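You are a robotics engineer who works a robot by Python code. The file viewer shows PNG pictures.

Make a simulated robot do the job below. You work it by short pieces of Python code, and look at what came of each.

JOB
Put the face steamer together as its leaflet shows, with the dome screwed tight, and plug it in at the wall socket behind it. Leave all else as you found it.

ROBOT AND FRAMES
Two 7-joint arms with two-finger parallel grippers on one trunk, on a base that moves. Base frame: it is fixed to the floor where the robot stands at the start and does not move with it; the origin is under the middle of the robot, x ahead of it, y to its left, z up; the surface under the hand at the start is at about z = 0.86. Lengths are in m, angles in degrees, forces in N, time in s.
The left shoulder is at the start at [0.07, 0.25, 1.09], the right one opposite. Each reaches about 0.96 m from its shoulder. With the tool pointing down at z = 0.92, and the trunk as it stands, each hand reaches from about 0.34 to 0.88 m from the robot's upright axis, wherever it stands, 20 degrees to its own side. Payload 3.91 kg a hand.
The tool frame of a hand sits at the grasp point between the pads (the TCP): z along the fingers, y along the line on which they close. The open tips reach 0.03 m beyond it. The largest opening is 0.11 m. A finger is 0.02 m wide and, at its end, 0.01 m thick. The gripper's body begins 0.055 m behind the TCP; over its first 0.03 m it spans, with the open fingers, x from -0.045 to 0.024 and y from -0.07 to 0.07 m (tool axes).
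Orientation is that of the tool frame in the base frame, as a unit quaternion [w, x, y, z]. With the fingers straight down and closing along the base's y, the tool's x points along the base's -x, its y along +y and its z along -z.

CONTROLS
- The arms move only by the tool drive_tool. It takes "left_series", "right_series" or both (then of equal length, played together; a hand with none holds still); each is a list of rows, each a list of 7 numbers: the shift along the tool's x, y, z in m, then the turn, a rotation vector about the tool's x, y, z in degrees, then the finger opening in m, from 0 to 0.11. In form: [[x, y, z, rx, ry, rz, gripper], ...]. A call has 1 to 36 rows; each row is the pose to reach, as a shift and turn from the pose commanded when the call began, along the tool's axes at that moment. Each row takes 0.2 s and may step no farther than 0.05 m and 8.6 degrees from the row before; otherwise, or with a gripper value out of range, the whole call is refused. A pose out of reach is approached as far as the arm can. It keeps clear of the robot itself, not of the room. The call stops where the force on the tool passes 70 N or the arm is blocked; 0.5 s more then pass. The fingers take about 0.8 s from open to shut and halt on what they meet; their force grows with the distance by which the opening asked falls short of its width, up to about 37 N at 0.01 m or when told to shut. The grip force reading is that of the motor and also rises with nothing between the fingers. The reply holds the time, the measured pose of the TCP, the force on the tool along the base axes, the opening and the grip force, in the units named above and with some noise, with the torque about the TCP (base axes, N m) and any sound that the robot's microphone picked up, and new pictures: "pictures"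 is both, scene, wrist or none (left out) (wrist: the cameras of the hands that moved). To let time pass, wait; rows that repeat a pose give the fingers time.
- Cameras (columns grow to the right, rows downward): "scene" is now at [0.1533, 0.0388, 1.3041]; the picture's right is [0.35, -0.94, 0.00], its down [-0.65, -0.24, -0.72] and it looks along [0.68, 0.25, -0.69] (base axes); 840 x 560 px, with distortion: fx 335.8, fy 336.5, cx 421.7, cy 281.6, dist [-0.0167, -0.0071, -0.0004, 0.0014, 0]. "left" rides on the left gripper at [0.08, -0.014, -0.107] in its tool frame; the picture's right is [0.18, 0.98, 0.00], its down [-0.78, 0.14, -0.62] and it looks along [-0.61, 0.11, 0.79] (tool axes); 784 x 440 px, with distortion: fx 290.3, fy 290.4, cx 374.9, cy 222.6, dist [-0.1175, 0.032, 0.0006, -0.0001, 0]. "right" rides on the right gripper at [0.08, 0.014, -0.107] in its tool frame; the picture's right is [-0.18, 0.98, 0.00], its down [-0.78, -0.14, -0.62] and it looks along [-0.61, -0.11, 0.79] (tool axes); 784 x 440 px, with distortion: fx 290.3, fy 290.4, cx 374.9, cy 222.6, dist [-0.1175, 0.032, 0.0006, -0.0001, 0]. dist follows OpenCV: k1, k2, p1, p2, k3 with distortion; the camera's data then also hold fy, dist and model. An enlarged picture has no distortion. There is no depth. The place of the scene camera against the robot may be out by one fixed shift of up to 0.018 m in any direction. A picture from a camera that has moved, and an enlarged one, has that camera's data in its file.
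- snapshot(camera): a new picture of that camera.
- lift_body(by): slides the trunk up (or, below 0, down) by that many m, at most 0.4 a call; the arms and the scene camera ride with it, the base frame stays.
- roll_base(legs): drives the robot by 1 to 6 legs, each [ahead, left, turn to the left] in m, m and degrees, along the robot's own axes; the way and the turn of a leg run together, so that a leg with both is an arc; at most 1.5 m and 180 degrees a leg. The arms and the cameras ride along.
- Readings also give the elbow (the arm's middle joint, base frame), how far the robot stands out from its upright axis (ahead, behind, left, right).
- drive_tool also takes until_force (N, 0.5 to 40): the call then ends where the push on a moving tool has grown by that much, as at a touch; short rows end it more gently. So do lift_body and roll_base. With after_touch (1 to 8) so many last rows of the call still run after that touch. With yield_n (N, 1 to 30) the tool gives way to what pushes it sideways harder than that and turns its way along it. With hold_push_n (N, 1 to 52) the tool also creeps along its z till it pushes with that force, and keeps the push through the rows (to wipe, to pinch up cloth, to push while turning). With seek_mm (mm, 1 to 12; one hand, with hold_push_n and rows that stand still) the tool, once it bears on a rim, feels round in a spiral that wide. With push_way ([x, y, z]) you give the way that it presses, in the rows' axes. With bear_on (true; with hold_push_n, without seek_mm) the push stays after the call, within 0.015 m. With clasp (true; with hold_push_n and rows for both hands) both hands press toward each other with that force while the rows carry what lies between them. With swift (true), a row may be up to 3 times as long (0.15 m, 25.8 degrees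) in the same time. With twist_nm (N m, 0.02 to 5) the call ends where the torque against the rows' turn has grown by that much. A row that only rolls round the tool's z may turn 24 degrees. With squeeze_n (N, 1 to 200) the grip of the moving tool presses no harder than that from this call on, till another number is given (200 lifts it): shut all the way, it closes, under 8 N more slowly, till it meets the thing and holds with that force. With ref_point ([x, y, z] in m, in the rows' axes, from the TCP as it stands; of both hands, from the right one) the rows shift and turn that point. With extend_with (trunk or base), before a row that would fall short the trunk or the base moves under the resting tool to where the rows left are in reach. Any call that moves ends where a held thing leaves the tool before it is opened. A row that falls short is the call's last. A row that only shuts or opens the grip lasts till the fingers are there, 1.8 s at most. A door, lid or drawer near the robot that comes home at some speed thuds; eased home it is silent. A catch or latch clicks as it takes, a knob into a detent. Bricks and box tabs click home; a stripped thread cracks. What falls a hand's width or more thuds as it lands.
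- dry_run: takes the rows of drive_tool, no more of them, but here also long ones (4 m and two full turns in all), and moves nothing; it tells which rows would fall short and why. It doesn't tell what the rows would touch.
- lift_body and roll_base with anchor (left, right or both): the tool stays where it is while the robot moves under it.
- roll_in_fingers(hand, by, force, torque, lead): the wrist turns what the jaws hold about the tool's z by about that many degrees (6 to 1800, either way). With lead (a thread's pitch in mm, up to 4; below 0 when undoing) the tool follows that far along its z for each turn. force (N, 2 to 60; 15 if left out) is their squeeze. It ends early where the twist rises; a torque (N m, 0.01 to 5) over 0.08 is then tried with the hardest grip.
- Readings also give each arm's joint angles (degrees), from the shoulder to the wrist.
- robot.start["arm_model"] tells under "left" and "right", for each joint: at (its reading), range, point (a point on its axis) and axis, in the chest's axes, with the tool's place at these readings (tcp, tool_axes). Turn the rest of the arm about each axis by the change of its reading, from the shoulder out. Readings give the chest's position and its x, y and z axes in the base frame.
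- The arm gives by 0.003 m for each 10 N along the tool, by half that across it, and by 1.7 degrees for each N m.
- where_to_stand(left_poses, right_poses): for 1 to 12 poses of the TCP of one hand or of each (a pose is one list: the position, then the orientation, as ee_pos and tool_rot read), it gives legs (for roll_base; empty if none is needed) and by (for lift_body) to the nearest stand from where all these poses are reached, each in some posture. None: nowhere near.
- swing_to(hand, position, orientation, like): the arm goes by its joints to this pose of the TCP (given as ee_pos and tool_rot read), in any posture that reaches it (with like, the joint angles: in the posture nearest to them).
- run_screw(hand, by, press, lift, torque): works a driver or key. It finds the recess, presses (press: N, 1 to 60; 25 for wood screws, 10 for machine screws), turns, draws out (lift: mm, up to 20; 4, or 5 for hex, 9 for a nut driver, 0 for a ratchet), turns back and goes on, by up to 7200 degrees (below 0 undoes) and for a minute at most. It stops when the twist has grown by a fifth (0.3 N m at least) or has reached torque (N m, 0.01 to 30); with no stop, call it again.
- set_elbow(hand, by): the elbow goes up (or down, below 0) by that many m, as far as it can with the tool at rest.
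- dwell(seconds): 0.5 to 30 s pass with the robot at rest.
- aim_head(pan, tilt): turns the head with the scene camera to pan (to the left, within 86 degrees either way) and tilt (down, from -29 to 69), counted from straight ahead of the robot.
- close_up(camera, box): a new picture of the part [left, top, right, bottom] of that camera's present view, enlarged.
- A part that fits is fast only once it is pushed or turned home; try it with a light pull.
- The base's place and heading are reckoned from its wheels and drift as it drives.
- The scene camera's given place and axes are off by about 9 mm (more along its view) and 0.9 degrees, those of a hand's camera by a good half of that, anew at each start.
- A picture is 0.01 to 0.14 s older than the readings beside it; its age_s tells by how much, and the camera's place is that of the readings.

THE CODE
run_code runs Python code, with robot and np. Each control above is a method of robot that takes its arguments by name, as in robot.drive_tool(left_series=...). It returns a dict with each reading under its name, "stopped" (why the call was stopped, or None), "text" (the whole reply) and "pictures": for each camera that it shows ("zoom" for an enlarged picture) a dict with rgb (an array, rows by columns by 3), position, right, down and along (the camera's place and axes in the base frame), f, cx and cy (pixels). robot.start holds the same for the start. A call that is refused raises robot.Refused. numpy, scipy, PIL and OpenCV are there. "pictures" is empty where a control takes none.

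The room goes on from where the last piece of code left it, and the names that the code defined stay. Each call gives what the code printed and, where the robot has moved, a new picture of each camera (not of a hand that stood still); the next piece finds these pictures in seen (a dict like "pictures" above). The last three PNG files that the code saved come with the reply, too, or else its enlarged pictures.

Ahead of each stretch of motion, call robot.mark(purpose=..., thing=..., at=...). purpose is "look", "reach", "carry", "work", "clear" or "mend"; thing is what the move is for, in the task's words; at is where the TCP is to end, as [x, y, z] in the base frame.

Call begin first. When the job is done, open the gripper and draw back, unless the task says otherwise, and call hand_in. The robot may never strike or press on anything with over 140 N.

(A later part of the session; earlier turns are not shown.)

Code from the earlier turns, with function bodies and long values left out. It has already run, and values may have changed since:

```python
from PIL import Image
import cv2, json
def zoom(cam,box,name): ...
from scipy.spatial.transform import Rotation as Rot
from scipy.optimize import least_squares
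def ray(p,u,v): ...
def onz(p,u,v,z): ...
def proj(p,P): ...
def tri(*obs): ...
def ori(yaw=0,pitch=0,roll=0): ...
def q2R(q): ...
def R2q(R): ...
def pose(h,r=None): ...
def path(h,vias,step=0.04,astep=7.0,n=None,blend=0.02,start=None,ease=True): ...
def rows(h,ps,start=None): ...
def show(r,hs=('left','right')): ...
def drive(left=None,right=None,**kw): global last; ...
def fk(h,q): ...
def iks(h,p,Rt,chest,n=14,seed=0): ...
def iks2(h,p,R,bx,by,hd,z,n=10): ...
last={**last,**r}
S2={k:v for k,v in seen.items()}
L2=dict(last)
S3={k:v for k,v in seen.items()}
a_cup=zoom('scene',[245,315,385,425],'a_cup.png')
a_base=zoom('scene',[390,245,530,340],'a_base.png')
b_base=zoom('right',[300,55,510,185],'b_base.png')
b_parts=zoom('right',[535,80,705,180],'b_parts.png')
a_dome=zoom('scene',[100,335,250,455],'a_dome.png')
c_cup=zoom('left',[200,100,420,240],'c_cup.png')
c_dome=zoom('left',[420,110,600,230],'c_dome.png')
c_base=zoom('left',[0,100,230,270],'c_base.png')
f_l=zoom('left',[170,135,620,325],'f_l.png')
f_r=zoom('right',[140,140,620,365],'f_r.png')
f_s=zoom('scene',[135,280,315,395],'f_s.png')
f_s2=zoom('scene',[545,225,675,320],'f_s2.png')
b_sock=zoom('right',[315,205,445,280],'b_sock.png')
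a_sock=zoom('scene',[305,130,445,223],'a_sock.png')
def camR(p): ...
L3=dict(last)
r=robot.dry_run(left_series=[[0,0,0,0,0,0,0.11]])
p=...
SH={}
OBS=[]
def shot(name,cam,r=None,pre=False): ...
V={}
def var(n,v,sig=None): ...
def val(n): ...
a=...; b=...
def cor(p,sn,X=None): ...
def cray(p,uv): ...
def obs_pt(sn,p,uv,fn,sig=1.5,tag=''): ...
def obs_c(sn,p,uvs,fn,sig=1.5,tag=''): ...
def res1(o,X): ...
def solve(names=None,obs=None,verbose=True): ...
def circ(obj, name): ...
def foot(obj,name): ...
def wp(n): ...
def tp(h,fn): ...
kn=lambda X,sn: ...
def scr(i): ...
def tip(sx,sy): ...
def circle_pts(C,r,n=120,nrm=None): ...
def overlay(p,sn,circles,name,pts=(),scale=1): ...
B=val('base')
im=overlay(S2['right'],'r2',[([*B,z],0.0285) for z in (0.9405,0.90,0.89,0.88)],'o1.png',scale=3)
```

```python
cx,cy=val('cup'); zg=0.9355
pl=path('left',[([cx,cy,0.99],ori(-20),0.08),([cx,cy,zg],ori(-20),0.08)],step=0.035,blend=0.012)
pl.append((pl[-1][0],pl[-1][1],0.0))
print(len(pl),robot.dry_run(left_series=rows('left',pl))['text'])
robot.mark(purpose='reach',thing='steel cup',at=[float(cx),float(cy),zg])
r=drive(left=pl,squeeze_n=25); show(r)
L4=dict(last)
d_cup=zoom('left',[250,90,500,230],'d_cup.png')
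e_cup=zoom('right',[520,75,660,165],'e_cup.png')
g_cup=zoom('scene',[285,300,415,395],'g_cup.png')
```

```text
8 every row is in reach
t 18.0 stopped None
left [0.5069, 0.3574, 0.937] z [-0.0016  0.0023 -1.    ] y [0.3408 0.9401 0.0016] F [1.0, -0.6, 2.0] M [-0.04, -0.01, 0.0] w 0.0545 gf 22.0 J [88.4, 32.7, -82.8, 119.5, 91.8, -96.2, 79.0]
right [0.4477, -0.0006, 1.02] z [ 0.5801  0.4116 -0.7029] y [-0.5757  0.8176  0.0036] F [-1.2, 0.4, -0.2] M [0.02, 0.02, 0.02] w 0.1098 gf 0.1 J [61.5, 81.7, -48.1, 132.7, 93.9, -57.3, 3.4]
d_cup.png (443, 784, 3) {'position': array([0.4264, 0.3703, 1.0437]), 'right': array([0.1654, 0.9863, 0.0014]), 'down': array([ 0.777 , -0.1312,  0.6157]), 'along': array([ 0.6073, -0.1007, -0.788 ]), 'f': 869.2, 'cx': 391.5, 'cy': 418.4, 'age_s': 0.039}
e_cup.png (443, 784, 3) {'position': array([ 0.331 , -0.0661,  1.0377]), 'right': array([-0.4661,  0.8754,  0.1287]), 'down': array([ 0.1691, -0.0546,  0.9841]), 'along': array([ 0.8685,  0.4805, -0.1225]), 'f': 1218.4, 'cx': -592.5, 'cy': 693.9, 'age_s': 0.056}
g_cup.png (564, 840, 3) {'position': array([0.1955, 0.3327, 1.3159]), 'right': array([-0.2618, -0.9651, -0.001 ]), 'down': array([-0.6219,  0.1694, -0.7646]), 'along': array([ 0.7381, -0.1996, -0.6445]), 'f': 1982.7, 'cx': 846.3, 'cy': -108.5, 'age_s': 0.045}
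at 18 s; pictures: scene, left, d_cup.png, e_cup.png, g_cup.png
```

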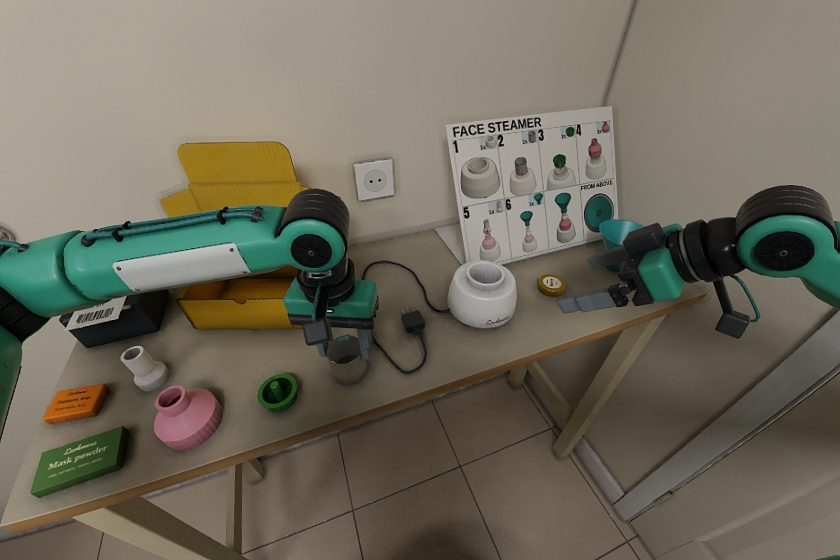

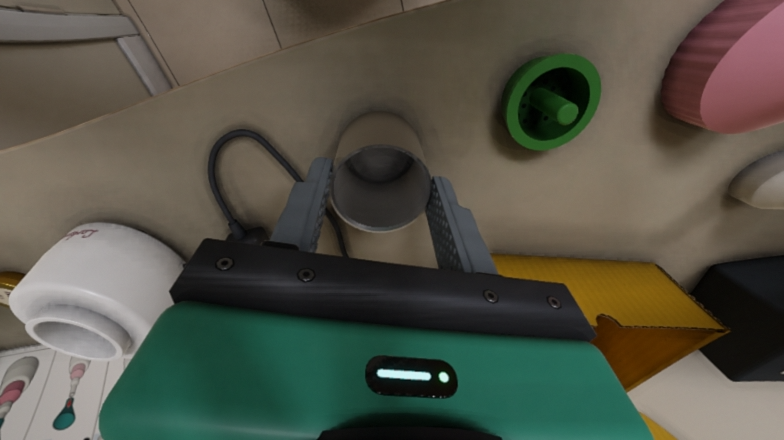

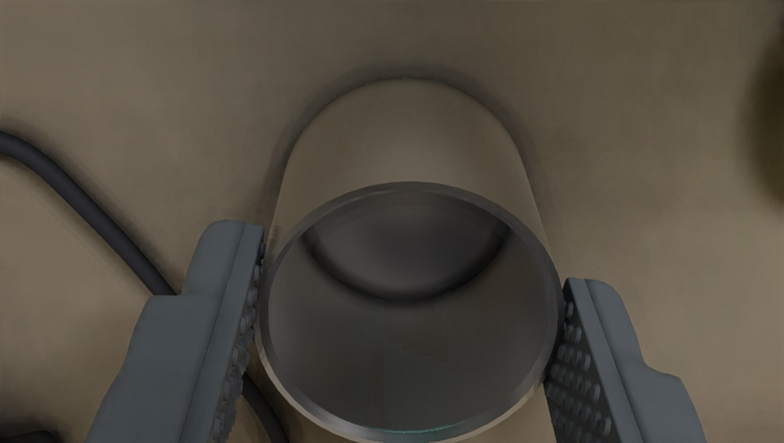

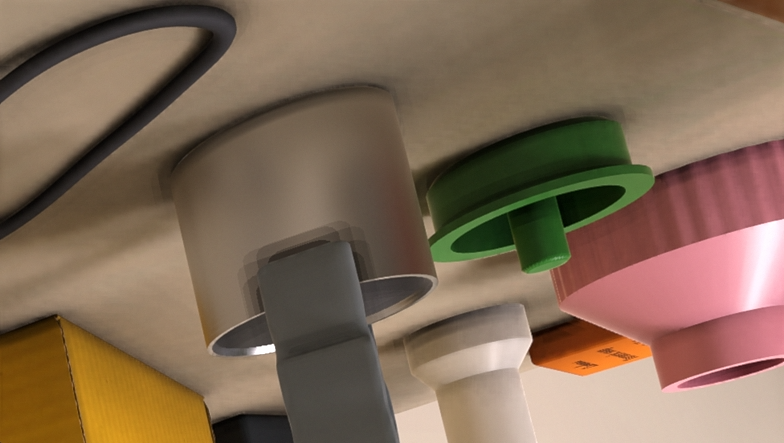

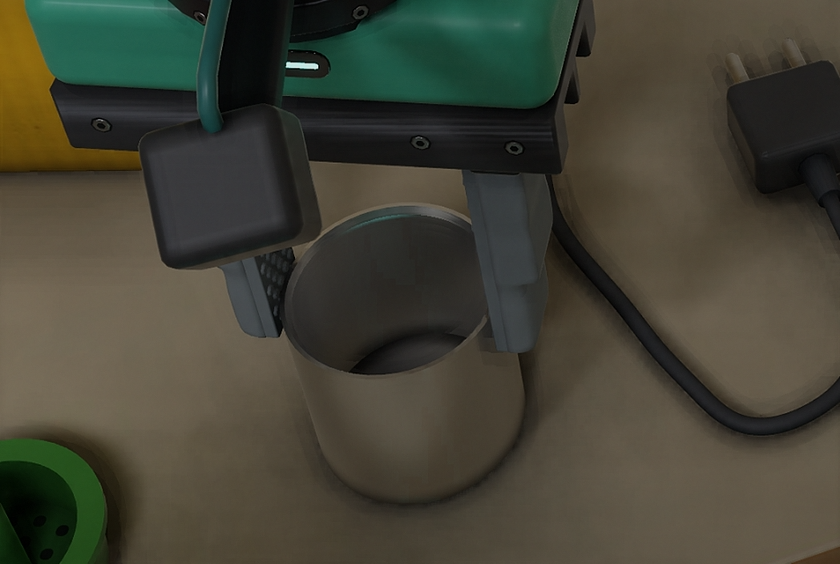

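```python
S4=dict(seen)
d_bas=zoom('left',[470,40,670,160],'d_bas.png')
d_base=zoom('left',[0,275,170,375],'d_base.png')
d_cup2=zoom('left',[270,105,500,240],'d_cup2.png')
```

```text
d_bas.png (443, 784, 3) {'position': array([0.4264, 0.3703, 1.0437]), 'right': array([0.1654, 0.9863, 0.0014]), 'down': array([ 0.777 , -0.1312,  0.6157]), 'along': array([ 0.6073, -0.1007, -0.788 ]), 'f': 910.2, 'cx': -279.2, 'cy': 643.3, 'age_s': 0.039}
d_base.png (443, 784, 3) {'position': array([0.4264, 0.3703, 1.0437]), 'right': array([0.1654, 0.9863, 0.0014]), 'down': array([ 0.777 , -0.1312,  0.6157]), 'along': array([ 0.6073, -0.1007, -0.788 ]), 'f': 1124.9, 'cx': 1624.9, 'cy': -215.1, 'age_s': 0.039}
d_cup2.png (443, 784, 3) {'position': array([0.4264, 0.3703, 1.0437]), 'right': array([0.1654, 0.9863, 0.0014]), 'down': array([ 0.777 , -0.1312,  0.6157]), 'along': array([ 0.6073, -0.1007, -0.788 ]), 'f': 916.9, 'cx': 357.5, 'cy': 387.2, 'age_s': 0.039}
at 18 s; pictures: d_bas.png, d_base.png, d_cup2.png
```

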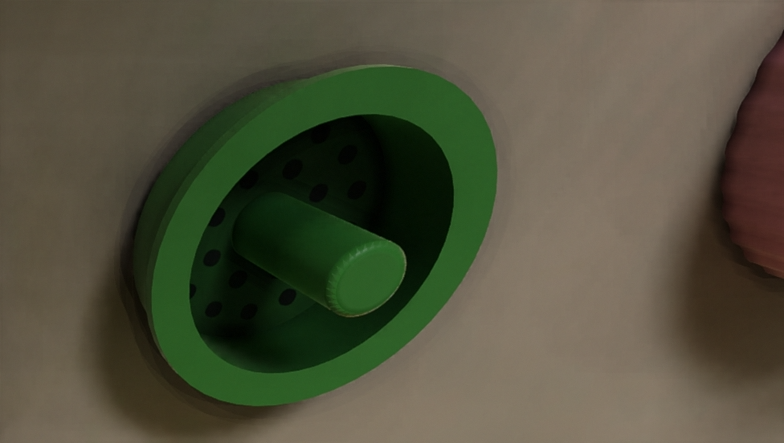

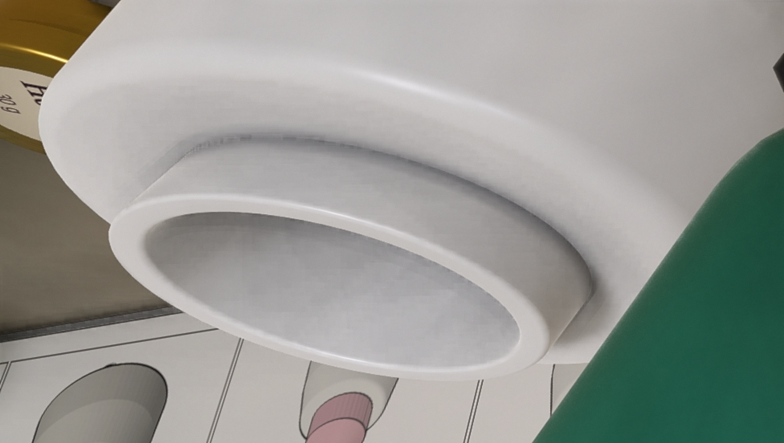

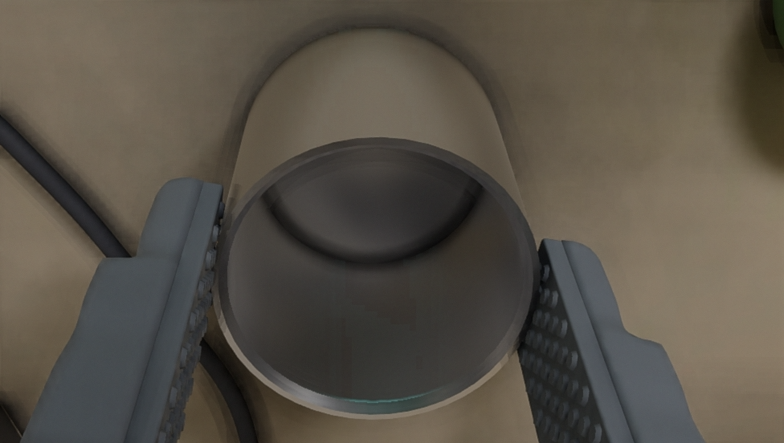

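```python
shot('s4','scene',L4);shot('l4','left',L4);shot('r4','right',L4)
var('cup2',val('cup'))
obs_c('l4',d_cup2,[(213,278),(378,138),(540,280),(378,418),(262,180),(490,380),(250,372)],circ('cup2','cup_top'),tag='cup')
obs_c('s4',g_cup,[(285,305),(410,203),(365,379),(450,352)],circ('cup2','cup_top'),tag='cup')
obs_c('r4',e_cup,[(208,349),(437,283),(245,357),(400,274)],circ('cup2','cup_top'),tag='cup')
obs_c('l4',d_cup2,[(370,28),(290,60),(460,65)],foot('cup2','cup_foot'),3,tag='cupf')
obs_c('r4',e_cup,[(365,85),(250,114)],foot('cup2','cup_foot'),3,tag='cupf')
obs_c('s4',g_cup,[(410,503),(524,405),(345,482)],foot('cup2','cup_foot'),3,tag='cupf')
obs_c('l4',d_bas,[(151,305),(395,66),(497,172),(255,406),(420,327),(230,140)],circ('bas','bas_fl'),tag='bas')
obs_c('l4',d_bas,[(190,290),(372,114),(454,195),(270,373)],circ('bas','bas_in'),tag='basin')
obs_pt('l4',d_bas,(370,278),kn,2,tag='knob')
obs_c('r4',e_cup,[(425,252),(654,178),(460,262)],circ('bas','bas_fl'),tag='bas');obs_pt('r4',e_cup,(547,265),kn,2,tag='knob')
obs_c('l4',d_base,[(145,245),(225,212),(519,333),(445,367),(300,340),(380,240)],circ('base','base_in'),2,tag='basein')
obs_c('l4',d_base,[(109,235),(450,381),(250,340)],circ('base','base_top'),2,tag='base')
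for i,uv in enumerate([(103,276),(241,293),(544,329),(657,343)]):
    p=dict(f_l); p.update({k:d_cup[k] for k in('position','right','down','along')}); obs_pt('l4',p,uv,tp('left',scr(i)),1,'scr')
for i,uv in [(0,(514,148)),(1,(420,143)),(3,(101,125))]: obs_pt('s4',g_cup,uv,tp('left',scr(i)),2,'scr')
solve()
t,R=pose('left',L4); cup_in=R.inv().apply(np.r_[val('cup2'),val('cup_top')[0]]-t); print('cup top in tool',cup_in)
for n in V:
    if n.startswith('sh_'): print(n,val(n))
```

```text
cam_scene [ 0.0095  0.0093 -0.0237 -0.0125  0.004   0.0089] +- [0.0014 0.0011 0.0011 0.002  0.0025 0.0015]
cam_left [-0.0016  0.0016 -0.0057 -0.      0.001   0.001 ] +- [0.0008 0.0009 0.0009 0.0023 0.0017 0.0013]
cam_right [-0.0006 -0.0036  0.0077 -0.006   0.0043  0.0023] +- [0.0007 0.0007 0.001  0.002  0.0013 0.0016]
table [0.8581] +- [0.0009]
cup [0.5073 0.357 ] +- [0.0005 0.0003]
cup_top [0.9162 0.0279] +- [0.0007 0.0001]
cup_foot [0.027] +- [0.0003]
bas [0.4854 0.4651] +- [0.0005 0.0003]
bas_fl [0.8819 0.0281] +- [0.0009 0.0001]
bas_in [0.8819 0.0215] +- [0.0009 0.0001]
bas_knob [0.8974 0.005 ] +- [0.0009 0.001 ]
bas_foot [0.0222] +- [0.0007]
dome [0.4788 0.5882] +- [0.0006 0.0006]
dome_top [0.9281 0.0181] +- [0.001  0.0002]
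dome_sk [0.8859 0.0392] +- [0.0011 0.0002]
dome_foot [0.0391] +- [0.0005]
neck [0.5753 0.6669] +- [0.0009 0.0011]
neck_top [0.9245 0.0152] +- [0.0012 0.0002]
neck_foot [0.022] +- [0.001]
base [0.5874 0.0962] +- [0.0004 0.0004]
base_top [0.9412 0.0339] +- [0.0007 0.0002]
base_in [0.9413 0.0286] +- [0.0007 0.0002]
hL [0.8698 0.25   1.0106] +- [0.0012 0.0006 0.0011]
hR [0.8716 0.2311 1.0106] +- [0.0012 0.0006 0.0011]
scr [ 0.0239  0.0253  0.046  -0.0638] +- [0.0005 0.0002 0.0003 0.0007]
tip [0.0095 0.056  0.0305] +- [0.0002 0.0003 0.0006]
cup2 [0.5078 0.3576] +- [0.0004 0.0002]
[('basein', 'r2', 2.8), ('base', 'r2', 2.7), ('cup', 's4', 2.8)]
cup top in tool [-0.0008  0.0005  0.0208]
sh_s3 [-0.0004  0.0004  0.0002  0.0001  0.     -0.0001]
sh_l3 [ 0.001  -0.001   0.0003 -0.0023 -0.0012 -0.0006]
sh_r3 [ 0.0007 -0.0005  0.0009 -0.0004  0.0001  0.0002]
sh_r2 [-0.0002  0.0001 -0.0004  0.     -0.0002 -0.0001]
sh_l4 [-0.0012  0.0012 -0.0006  0.0023  0.0012  0.0006]
sh_s4 [ 0.0004 -0.0004 -0.0003 -0.0002 -0.      0.0002]
sh_r4 [-0.0005  0.0002 -0.      0.0002  0.0002 -0.    ]
at 18 s; pictures: none, as the robot has not moved
```

```python
B=val('base'); Rb=ori(-45); off=Rb.apply([-0.0008,0.0003,0]); tx,ty=B[0]-off[0],B[1]-off[1]
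t,R=pose('left')
pl=path('left',[([t[0],t[1],0.985],ori(-20)),([0.545,0.24,1.045],ori(-32)),([tx,ty,1.045],Rb),([tx,ty,1.026],Rb)],step=0.035,blend=0.012)
print(len(pl),robot.dry_run(left_series=rows('left',pl))['text'])
robot.mark(purpose='carry',thing='steel cup into the base',at=[float(tx),float(ty),0.974])
r=drive(left=pl); show(r); print(tx,ty)
L5=dict(last)
h_l=zoom('left',[270,70,500,240],'h_l.png')
h_r=zoom('right',[310,130,450,250],'h_r.png')
h_s=zoom('scene',[425,210,555,310],'h_s.png')
```

```text
12 every row is in reach
t 21.5 stopped None
left [0.5843, 0.0969, 1.0264] z [ 0.0029 -0.0034 -1.    ] y [ 0.7106  0.7036 -0.0003] F [0.7, 0.4, -0.6] M [-0.01, -0.03, -0.04] w 0.0545 gf 21.5 J [99.5, -6.0, -83.4, 65.6, 96.1, -98.6, 39.5]
right [0.4477, -0.0006, 1.02] z [ 0.5801  0.4116 -0.7029] y [-0.5757  0.8176  0.0036] F [0.0, -0.4, 0.3] M [0.02, -0.01, 0.02] w 0.1098 gf 0.0 J [66.1, 82.0, -52.5, 132.8, 94.3, -57.0, 3.7]
0.5866049748337884 0.09655615055794646
h_l.png (443, 784, 3) {'position': array([0.5188, 0.1417, 1.1336]), 'right': array([ 0.5716,  0.8205, -0.0002]), 'down': array([ 0.646 , -0.45  ,  0.6165]), 'along': array([ 0.5058, -0.3525, -0.7873]), 'f': 719.6, 'cx': 364.6, 'cy': 399.3, 'age_s': 0.022}
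h_r.png (443, 784, 3) {'position': array([ 0.331 , -0.0662,  1.0378]), 'right': array([-0.4661,  0.8754,  0.1288]), 'down': array([ 0.1692, -0.0547,  0.9841]), 'along': array([ 0.8685,  0.4805, -0.1226]), 'f': 1053.6, 'cx': 372.8, 'cy': 343.0, 'age_s': 0.039}
h_s.png (564, 840, 3) {'position': array([0.1958, 0.3313, 1.3133]), 'right': array([-0.2618, -0.9651, -0.002 ]), 'down': array([-0.622 ,  0.1703, -0.7642]), 'along': array([ 0.7379, -0.1988, -0.6449]), 'f': 1893.9, 'cx': 34.2, 'cy': 404.0, 'age_s': 0.028}
at 22 s; pictures: scene, left, h_l.png, h_r.png, h_s.png
```

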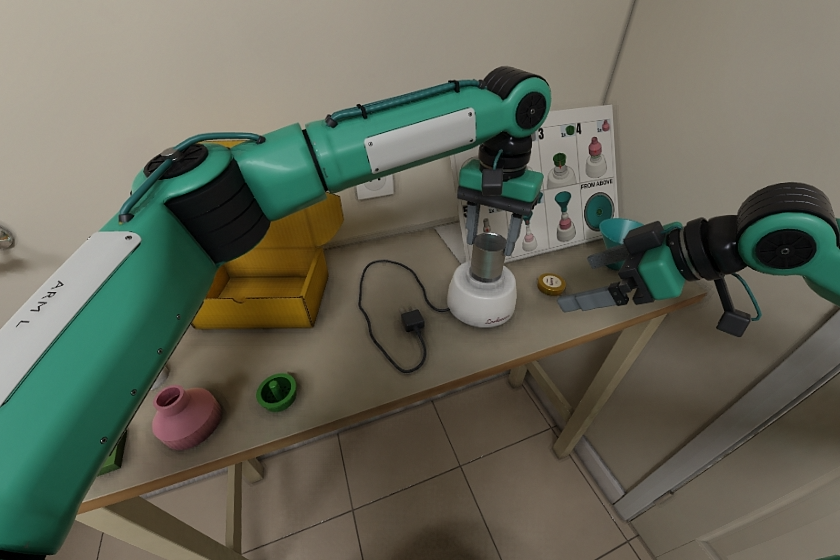

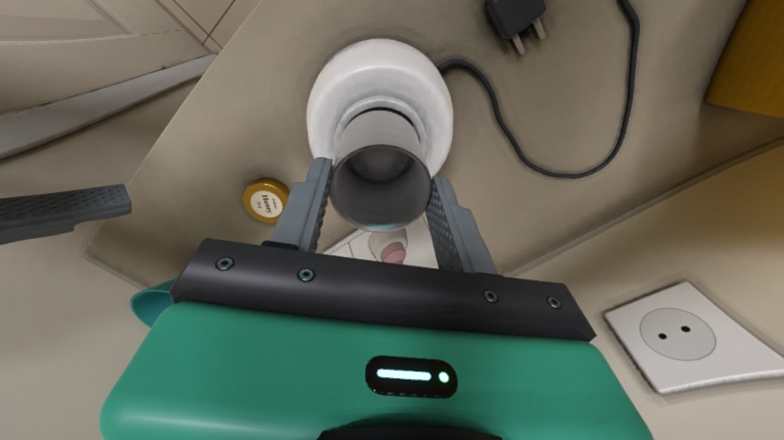

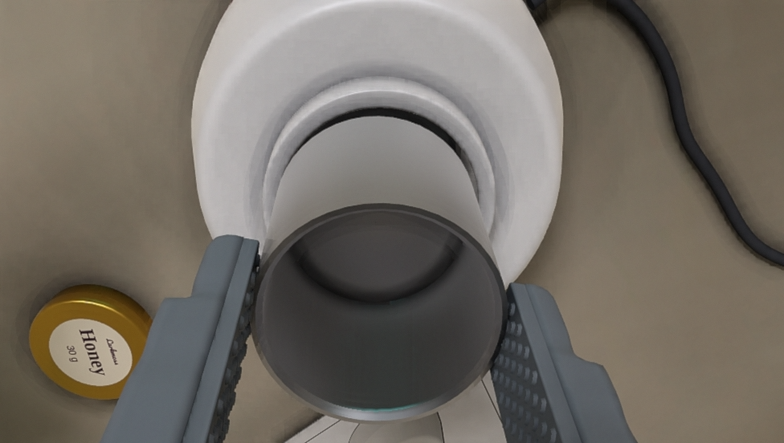

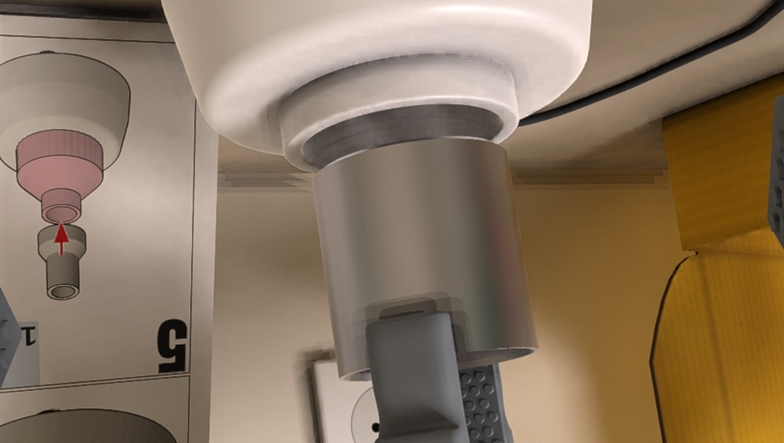

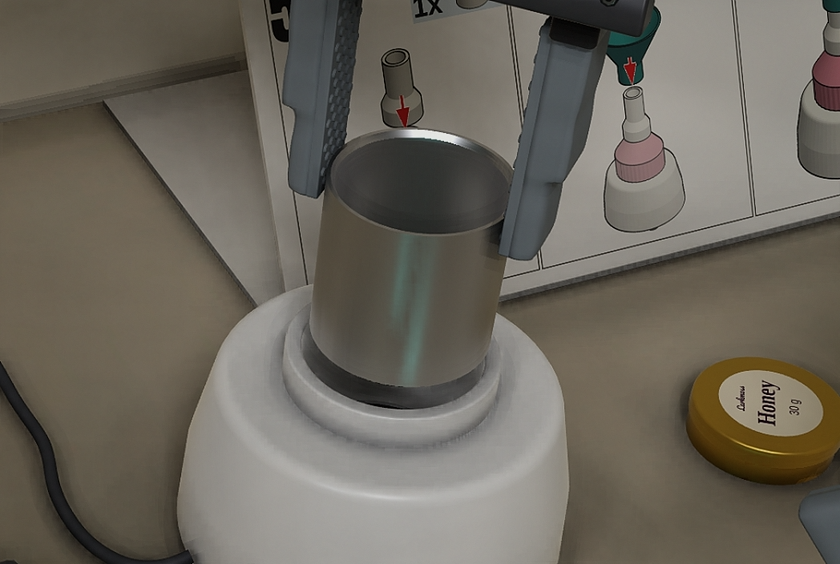

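```python
shot('s5','scene',L5);shot('l5','left',L5);shot('r5','right',L5)
t,R=pose('left',L5)
var('hc_top',t+R.apply([-0.0008,0.0005,0.0208]));var('hc_bot',(t+R.apply([-0.0008,0.0005,0.0789]))[:2])
hct=lambda X,sn:(X('hc_top'),X('cup_top')[1])
hcb=lambda X,sn:(np.r_[X('hc_bot'),X('hc_top')[2]-(X('cup_top')[0]-X('table')[0])+0.0005],X('cup_foot')[0])
obs_c('l5',h_l,[(251,313),(380,203),(508,315),(380,423),(289,237),(468,393)],hct,tag='hct')
obs_c('r5',h_r,[(338,376),(539,349),(355,381),(500,362)],hct,tag='hct')
obs_c('s5',h_s,[(328,175),(415,128),(440,235),(365,219),(490,150)],hct,tag='hct')
obs_c('l5',h_l,[(378,116),(320,134),(440,137)],hcb,2,tag='hcb')
obs_c('r5',h_r,[(460,136),(350,154),(400,142)],hcb,2,tag='hcb')
obs_c('s5',h_s,[(415,387),(340,360),(470,372)],hcb,2,tag='hcb')
obs_c('l5',h_l,[(378,107),(315,128),(445,131)],circ('base','base_in'),1.5,tag='basein')
obs_c('r5',h_r,[(300,153),(504,122),(440,104),(350,119)],circ('base','base_in'),1.5,tag='basein')
obs_c('r5',h_r,[(284,156),(519,121)],circ('base','base_top'),1.5,tag='base')
obs_c('s5',h_s,[(302,345),(405,408),(483,372),(340,389)],circ('base','base_in'),1.5,tag='basein')
solve()
print('offset base - cup bottom',val('base')-val('hc_bot'),'top',val('base')-val('hc_top')[:2],'top in tool',R.inv().apply(val('hc_top')-t))
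cb=hcb(val,0)
overlay(h_l,'l5',[hct(val,0),cb,circ('base','base_in')(val,0)],'o1.png');overlay(h_r,'r5',[hct(val,0),cb,circ('base','base_in')(val,0)],'o2.png');overlay(h_s,'s5',[hct(val,0),cb,circ('base','base_in')(val,0)],'o3.png');
```

```text
cam_scene [ 0.0087  0.0095 -0.0237 -0.0125  0.0047  0.0087] +- [0.0014 0.0011 0.0011 0.0019 0.0024 0.0015]
cam_left [-0.0019  0.0015 -0.006  -0.0001  0.0008  0.0008] +- [0.0006 0.0007 0.0008 0.0022 0.0017 0.0012]
cam_right [-0.0004 -0.0038  0.0082 -0.0059  0.0047  0.0027] +- [0.0006 0.0007 0.0009 0.002  0.0013 0.0015]
table [0.8588] +- [0.0008]
cup [0.5072 0.357 ] +- [0.0005 0.0003]
cup_top [0.9162 0.0279] +- [0.0007 0.0001]
cup_foot [0.0271] +- [0.0003]
bas [0.4853 0.465 ] +- [0.0005 0.0003]
bas_fl [0.882 0.028] +- [0.0009 0.0001]
bas_in [0.882  0.0215] +- [0.0009 0.0001]
bas_knob [0.8976 0.005 ] +- [0.0009 0.001 ]
bas_foot [0.0225] +- [0.0007]
dome [0.4786 0.5879] +- [0.0006 0.0006]
dome_top [0.9283 0.0181] +- [0.001  0.0002]
dome_sk [0.8862 0.0391] +- [0.001  0.0002]
dome_foot [0.0392] +- [0.0005]
neck [0.5749 0.6664] +- [0.0009 0.0011]
neck_top [0.9248 0.0152] +- [0.0012 0.0002]
neck_foot [0.0222] +- [0.001]
base [0.5874 0.0961] +- [0.0004 0.0004]
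base_top [0.9412 0.034 ] +- [0.0007 0.0002]
base_in [0.9413 0.0287] +- [0.0006 0.0001]
hL [0.8695 0.2499 1.0107] +- [0.0011 0.0006 0.0011]
hR [0.8714 0.231  1.0106] +- [0.0011 0.0006 0.0011]
scr [ 0.024   0.0252  0.0459 -0.0638] +- [0.0005 0.0002 0.0003 0.0007]
tip [0.0095 0.0559 0.0305] +- [0.0002 0.0003 0.0006]
cup2 [0.5077 0.3576] +- [0.0004 0.0002]
hc_top [0.5856 0.0965 1.0069] +- [0.0005 0.0005 0.0007]
hc_bot [0.5856 0.0963] +- [0.0007 0.0006]
[('basein', 'r2', 2.8), ('base', 'r2', 3.1), ('cup', 's4', 2.7), ('hcb', 's5', 3.1)]
offset base - cup bottom [ 0.0019 -0.0002] top [ 0.0019 -0.0004] top in tool [-0.0011  0.0006  0.0195]
at 22 s; pictures: o1.png, o2.png, o3.png
```

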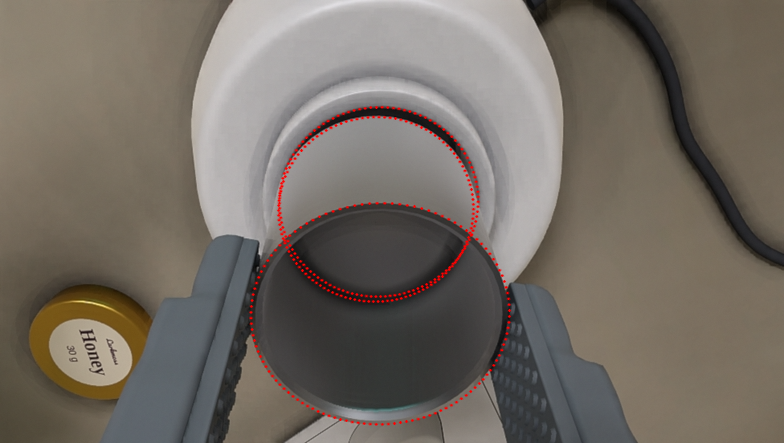

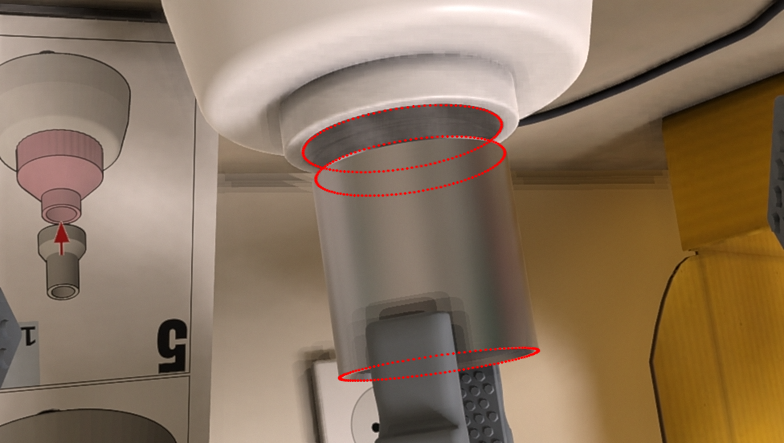

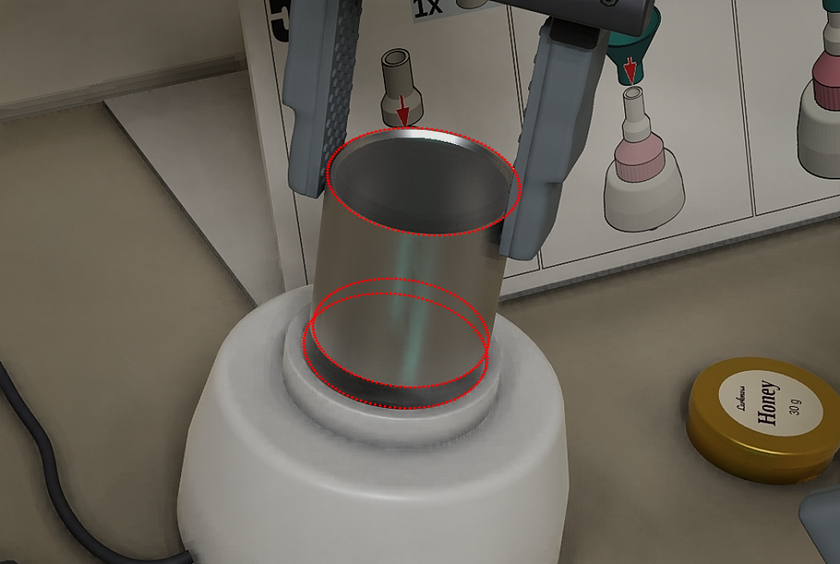

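```python
t,R=pose('left'); d=np.array([0.0018,-0.0002,0])
pl=[(t+d+[0,0,-dz],R,0.0) for dz in (0.004,0.012,0.025,0.04,0.05,0.055,0.059)]
robot.mark(purpose='carry',thing='steel cup into the base',at=[float(t[0]+d[0]),float(t[1]+d[1]),0.971])
r=drive(left=pl,until_force=5); show(r,['left'])
L6=dict(last)
i_r=zoom('right',[310,130,450,220],'i_r.png')
i_s=zoom('scene',[425,225,545,315],'i_s.png')
```

```text
t 24.7 stopped stopped in row 7 (left hand): the force on the tool changed by as much as was asked; the commanded pose now lies on the row's line, as far along as the tool got
left [0.588, 0.0965, 0.9715] z [ 0.0029 -0.0034 -1.    ] y [ 0.7106  0.7036 -0.0003] F [0.2, -0.6, -0.3] M [0.02, -0.01, -0.01] w 0.0545 gf 21.3 J [95.5, -5.3, -86.3, 67.5, 93.5, -94.7, 40.0]
i_r.png (443, 784, 3) {'position': array([ 0.331 , -0.0662,  1.0377]), 'right': array([-0.4659,  0.8754,  0.1289]), 'down': array([ 0.1694, -0.0547,  0.984 ]), 'along': array([ 0.8685,  0.4803, -0.1227]), 'f': 1400.4, 'cx': 366.4, 'cy': 455.9, 'age_s': 0.044}
i_s.png (564, 840, 3) {'position': array([0.1958, 0.3313, 1.3124]), 'right': array([-0.2618, -0.9651, -0.0019]), 'down': array([-0.622 ,  0.1702, -0.7643]), 'along': array([ 0.7379, -0.1989, -0.6449]), 'f': 2105.5, 'cx': 22.6, 'cy': 354.5, 'age_s': 0.032}
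at 25 s; pictures: scene, left, i_r.png, i_s.png
```

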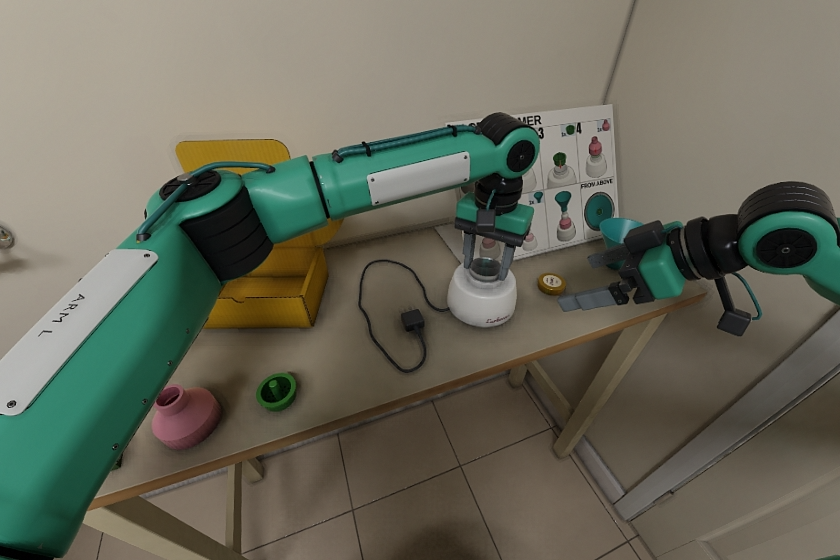

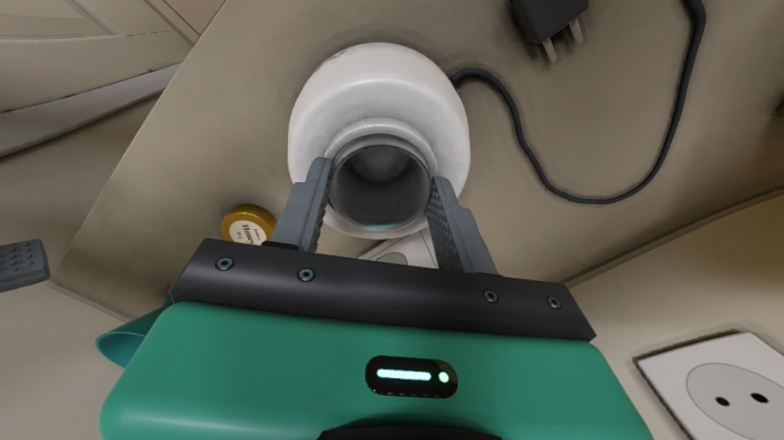

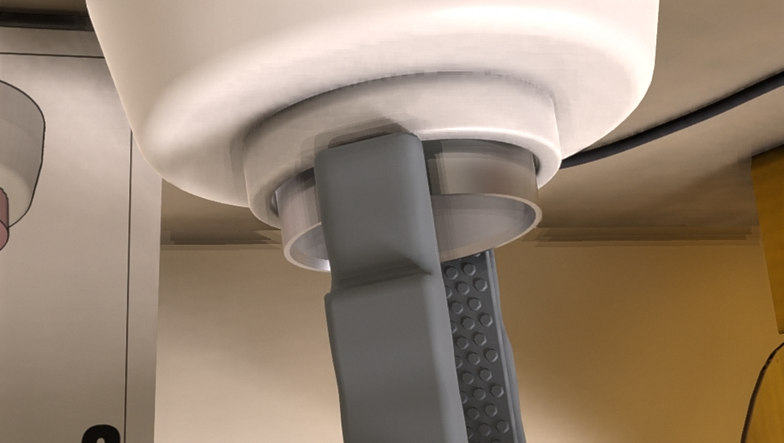

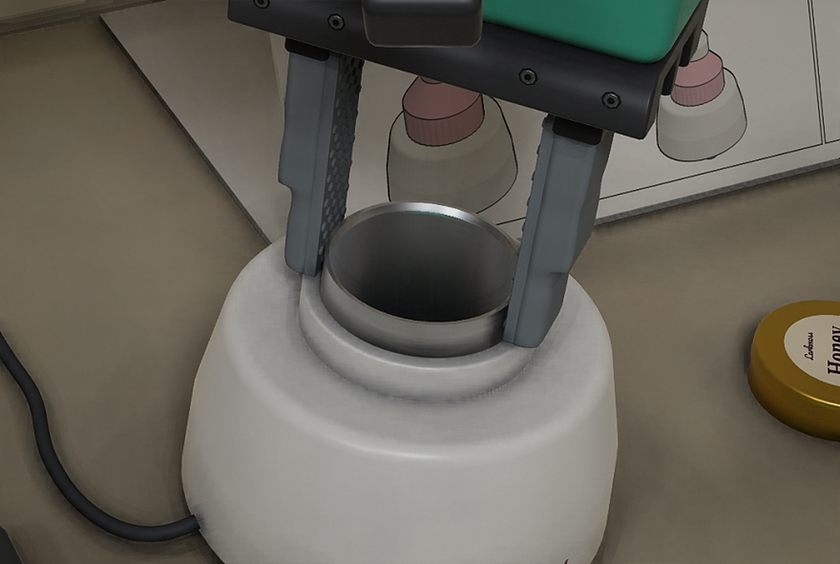

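```python
t,R=pose('left')
robot.mark(purpose='clear',thing='steel cup',at=[float(t[0]),float(t[1]),1.01])
r=drive(left=[(t+[0,0,0.0005],R,0.07)])
bx,by=val('bas'); zg=0.9145
t,R=pose('left')
pl=path('left',[([t[0],t[1],1.015],R,0.07),([0.53,0.30,1.01],ori(-25),0.05),([bx,by,0.965],ori(-10),0.034),([bx,by,zg],ori(-10),0.034)],step=0.04,blend=0.012)
pl.append((pl[-1][0],pl[-1][1],0.0))
print(len(pl),robot.dry_run(left_series=rows('left',pl))['text'])
robot.mark(purpose='reach',thing='green basket',at=[float(bx),float(by),zg])
r=drive(left=pl,squeeze_n=20); show(r,['left'])
L7=dict(last)
j_l=zoom('left',[290,115,480,225],'j_l.png')
j_r=zoom('right',[560,80,690,160],'j_r.png')
j_b=zoom('right',[320,135,440,200],'j_b.png')
```

```text
15 every row is in reach
t 30.1 stopped None
left [0.484, 0.4642, 0.9155] z [-0.004   0.0003 -1.    ] y [ 0.1694  0.9855 -0.0003] F [0.1, -0.4, -0.2] M [-0.03, 0.02, -0.01] w 0.0108 gf 18.3 J [89.7, 50.3, -87.0, 131.8, 91.8, -92.3, 83.7]
j_l.png (443, 784, 3) {'position': array([0.4058, 0.4637, 1.022 ]), 'right': array([-0.0056,  1.    ,  0.001 ]), 'down': array([0.7911, 0.0038, 0.6117]), 'along': array([ 0.6117,  0.0044, -0.7911]), 'f': 1133.3, 'cx': 350.1, 'cy': 433.8, 'age_s': 0.047}
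j_r.png (443, 784, 3) {'position': array([ 0.3316, -0.066 ,  1.0376]), 'right': array([-0.4644,  0.8761,  0.1291]), 'down': array([ 0.1698, -0.055 ,  0.9839]), 'along': array([ 0.8691,  0.4789, -0.1232]), 'f': 1365.7, 'cx': -899.0, 'cy': 754.0, 'age_s': 0.031}
j_b.png (443, 784, 3) {'position': array([ 0.3316, -0.066 ,  1.0376]), 'right': array([-0.4644,  0.8761,  0.1291]), 'down': array([ 0.1698, -0.055 ,  0.9839]), 'along': array([ 0.8691,  0.4789, -0.1232]), 'f': 1865.6, 'cx': 358.3, 'cy': 580.6, 'age_s': 0.031}
at 30 s; pictures: scene, left, j_l.png, j_r.png, j_b.png
```

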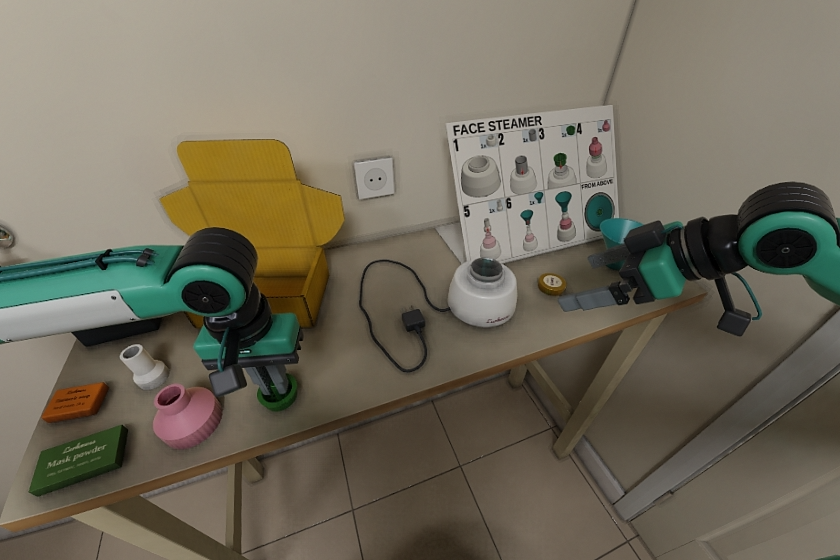

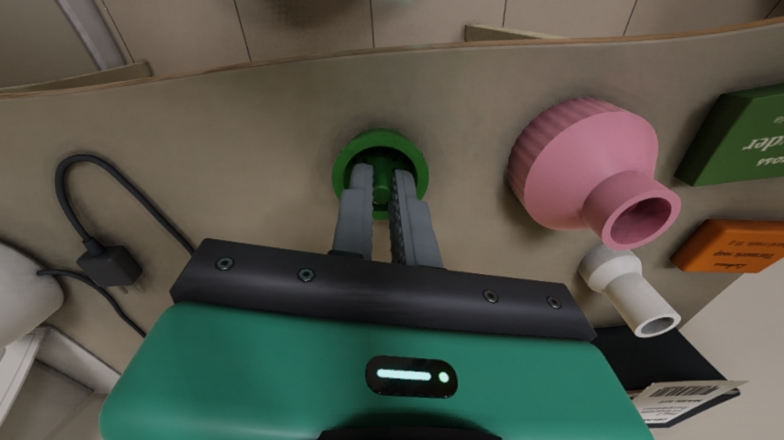

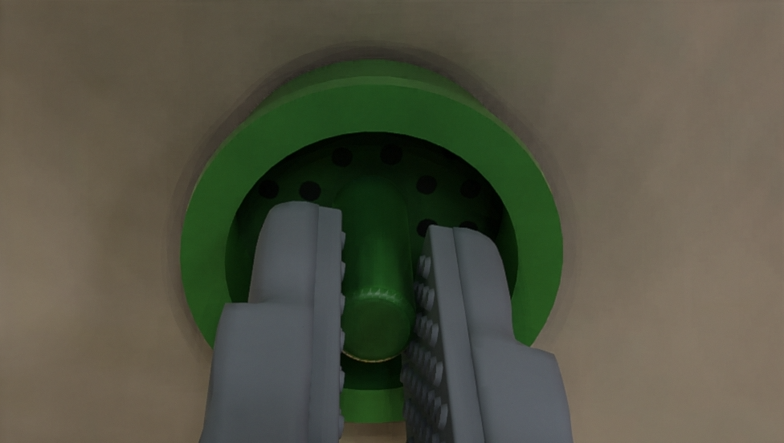

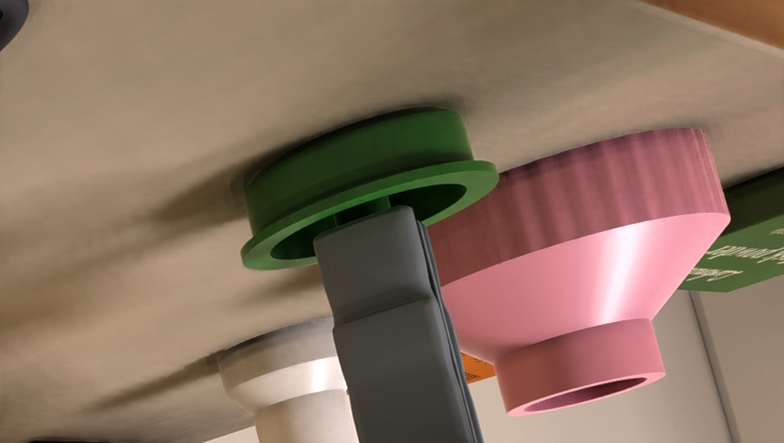

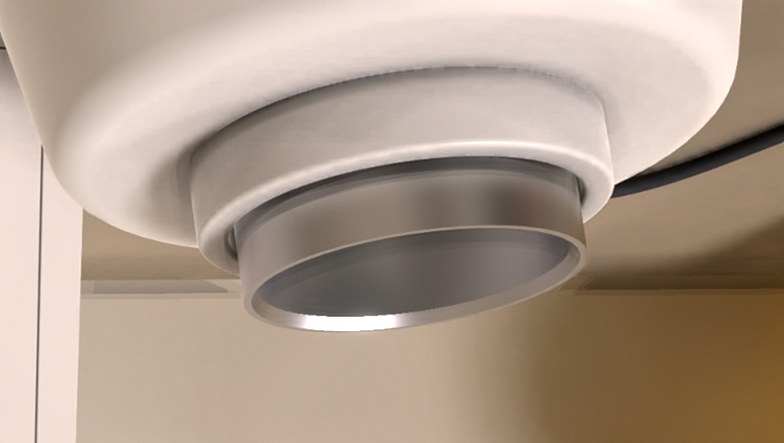

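```python
k_dome=zoom('left',[490,85,700,255],'k_dome.png')
k_neck=zoom('left',[555,235,705,345],'k_neck.png')
k_s=zoom('scene',[430,240,540,315],'k_s.png')
```

```text
k_dome.png (443, 784, 3) {'position': array([0.4058, 0.4637, 1.022 ]), 'right': array([-0.0056,  1.    ,  0.001 ]), 'down': array([0.7911, 0.0038, 0.6117]), 'along': array([ 0.6117,  0.0044, -0.7911]), 'f': 675.2, 'cx': -168.9, 'cy': 359.7, 'age_s': 0.047}
k_neck.png (443, 784, 3) {'position': array([0.4058, 0.4637, 1.022 ]), 'right': array([-0.0056,  1.    ,  0.001 ]), 'down': array([0.7911, 0.0038, 0.6117]), 'along': array([ 0.6117,  0.0044, -0.7911]), 'f': 1039.3, 'cx': -607.6, 'cy': -46.2, 'age_s': 0.047}
k_s.png (564, 840, 3) {'position': array([0.1952, 0.3335, 1.3127]), 'right': array([-0.2618, -0.9651, -0.0004]), 'down': array([-0.6217,  0.169 , -0.7648]), 'along': array([ 0.7382, -0.1999, -0.6443]), 'f': 2526.0, 'cx': -56.8, 'cy': 312.7, 'age_s': 0.053}
at 30 s; pictures: k_dome.png, k_neck.png, k_s.png
```

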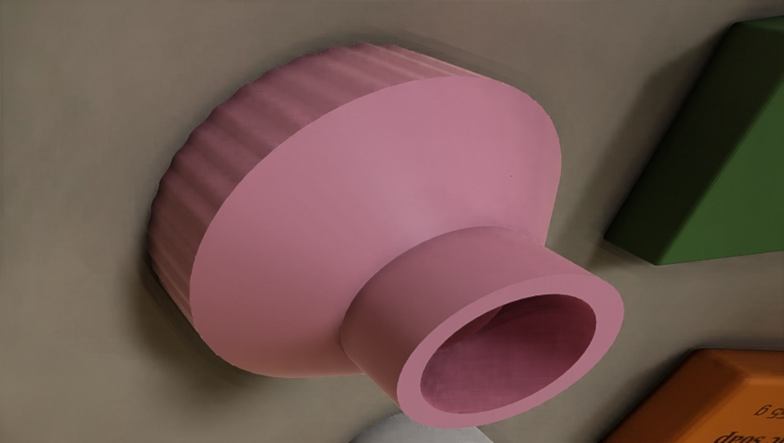

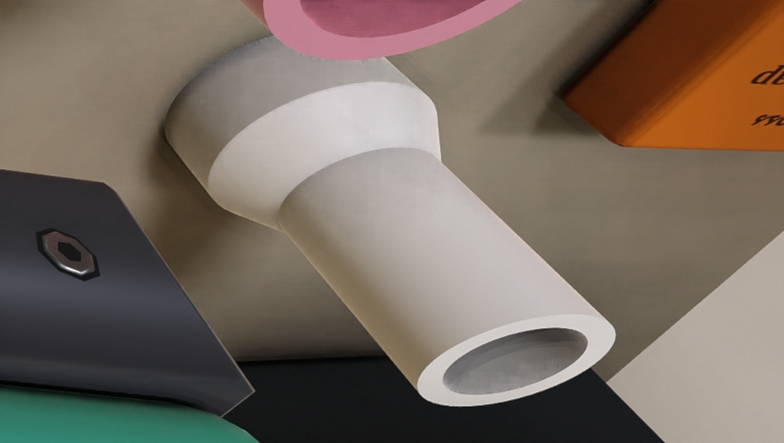

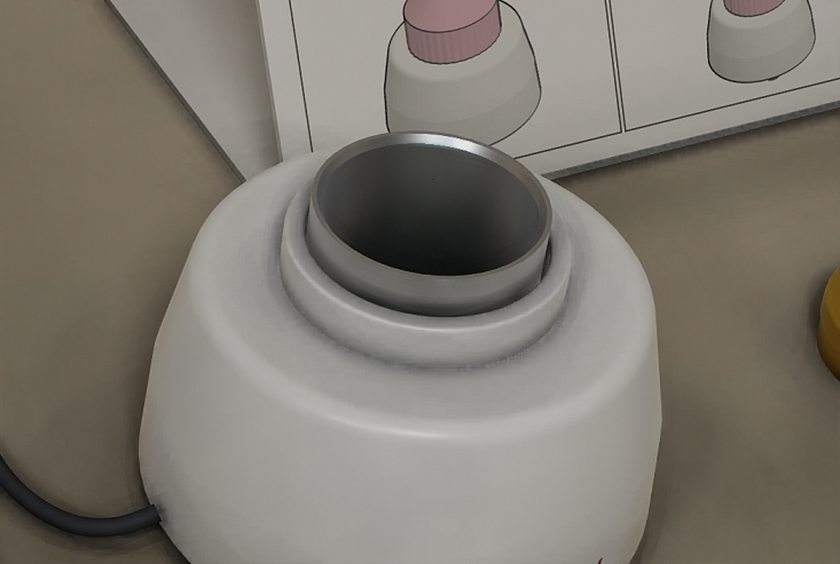

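```python
shot('s7','scene',L7);shot('l7','left',L7);shot('r7','right',L7)
def own(sn,h,p0):
    f,uvs=(f_l,[(103,276),(241,293),(544,329),(657,343)]) if h=='left' else (f_r,[(65,366),(191,352),(537,315),(697,298)])
    p=dict(f); p.update({k:p0[k] for k in('position','right','down','along')})
    for i,uv in enumerate(uvs): obs_pt(sn,p,uv,tp(h,scr(i)),1,'scr')
own('l7','left',j_l)
var('bas2',val('bas')); var('cupS',np.r_[val('base'),0.951]); var('dome_sh',[0.911]); var('neck_sk',[0.875,0.0225]); var('neck_sh',[0.887])
obs_c('l7',j_l,[(180,250),(563,250),(372,85),(372,423),(240,130),(505,135)],circ('bas2','bas_fl'),tag='bas')
obs_c('l7',j_l,[(225,252),(518,252),(372,131),(372,390)],circ('bas2','bas_in'),tag='basin')
obs_c('r7',j_r,[(241,261),(499,175),(275,270)],circ('bas2','bas_fl'),2,tag='bas')
cs=lambda X,sn:(X('cupS'),X('cup_top')[1])
obs_c('r7',j_b,[(244,303),(587,251),(325,332),(490,226)],cs,tag='cupS')
obs_c('s7',k_s,[(310,198),(415,131),(552,212),(448,276)],cs,tag='cupS')
obs_c('r7',j_b,[(198,240),(614,180)],circ('base','base_top'),2,tag='base')
obs_c('r7',j_b,[(224,238),(593,180),(460,155)],circ('base','base_in'),2,tag='basein')
obs_c('s7',k_s,[(440,317)],circ('base','base_in'),2,tag='basein')
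obs_c('l7',k_dome,[(397,392),(624,310),(450,429),(560,274)],circ('dome','dome_top'),tag='dome')
obs_c('l7',k_dome,[(190,300),(460,76),(561,155),(290,378),(300,127)],circ('dome','dome_sk'),tag='domesk')
obs_c('l7',k_dome,[(341,330),(490,226),(400,255)],lambda X,sn:(np.r_[X('dome'),X('dome_sh')],X('dome_top')[1]),2,tag='domesh')
obs_c('l7',k_dome,[(148,240),(370,43),(225,103)],foot('dome','dome_foot'),3,tag='domef')
obs_c('l7',k_neck,[(417,387),(616,332),(460,407),(570,314)],circ('neck','neck_top'),tag='neck')
obs_c('l7',k_neck,[(208,185),(380,82),(290,105)],circ('neck','neck_sk'),2,tag='necksk')
obs_c('l7',k_neck,[(276,218),(400,147),(330,166)],lambda X,sn:(np.r_[X('neck'),X('neck_sh')],X('neck_top')[1]),2,tag='necksh')
obs_c('l7',k_neck,[(164,128),(215,62)],foot('neck','neck_foot'),3,tag='neckf')
solve()
t,R=pose('left',L7); bas_in=R.inv().apply(np.r_[val('bas2'),val('bas_fl')[0]]-t); print('flange top in tool',bas_in)
```

```text
cam_scene [ 0.0078  0.0091 -0.0234 -0.0138  0.0065  0.0078] +- [0.0013 0.001  0.0011 0.0017 0.0022 0.0014]
cam_left [-0.0022  0.0014 -0.0064  0.0018  0.0001 -0.0002] +- [0.0005 0.0006 0.0008 0.0018 0.0015 0.0011]
cam_right [-0.0002 -0.0036  0.0086 -0.0047  0.006   0.0027] +- [0.0005 0.0007 0.0008 0.0017 0.0013 0.0014]
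table [0.8589] +- [0.0007]
cup [0.5069 0.3569] +- [0.0004 0.0003]
cup_top [0.9161 0.0279] +- [0.0007 0.0001]
cup_foot [0.0272] +- [0.0003]
bas [0.485  0.4648] +- [0.0004 0.0003]
bas_fl [0.882 0.028] +- [0.0008 0.0001]
bas_in [0.8819 0.0215] +- [0.0008 0.0001]
bas_knob [0.8976 0.005 ] +- [0.0008 0.001 ]
bas_foot [0.0226] +- [0.0007]
dome [0.4778 0.5872] +- [0.0005 0.0005]
dome_top [0.9287 0.0181] +- [0.0008 0.0001]
dome_sk [0.8864 0.0391] +- [0.0008 0.0002]
dome_foot [0.0391] +- [0.0004]
neck [0.5742 0.6652] +- [0.0007 0.0009]
neck_top [0.925  0.0151] +- [0.0008 0.0001]
neck_foot [0.0224] +- [0.0007]
base [0.5873 0.0962] +- [0.0004 0.0003]
base_top [0.941  0.0339] +- [0.0006 0.0002]
base_in [0.9411 0.0289] +- [0.0006 0.0001]
hL [0.8686 0.2499 1.0102] +- [0.0011 0.0006 0.0009]
hR [0.8705 0.231  1.0101] +- [0.0011 0.0006 0.0009]
scr [ 0.024   0.0251  0.0457 -0.0638] +- [0.0004 0.0002 0.0003 0.0007]
tip [0.0095 0.0559 0.0306] +- [0.0002 0.0003 0.0006]
cup2 [0.5075 0.3576] +- [0.0004 0.0002]
hc_top [0.5854 0.0966 1.0066] +- [0.0005 0.0004 0.0007]
hc_bot [0.5853 0.0964] +- [0.0006 0.0006]
bas2 [0.4846 0.4643] +- [0.0005 0.0002]
cupS [0.5874 0.0963 0.9518] +- [0.001  0.0007 0.0008]
dome_sh [0.9106] +- [0.0009]
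neck_sk [0.8763 0.0228] +- [0.0012 0.0008]
neck_sh [0.8869] +- [0.0009]
[('basein', 'r2', 2.8), ('base', 'r2', 3.4), ('cup', 's4', 2.9), ('hcb', 's5', 3.1), ('basein', 'r7', 7.0)]
flange top in tool [-0.0007  0.0002  0.0335]
at 30 s; pictures: none, as the robot has not moved
```

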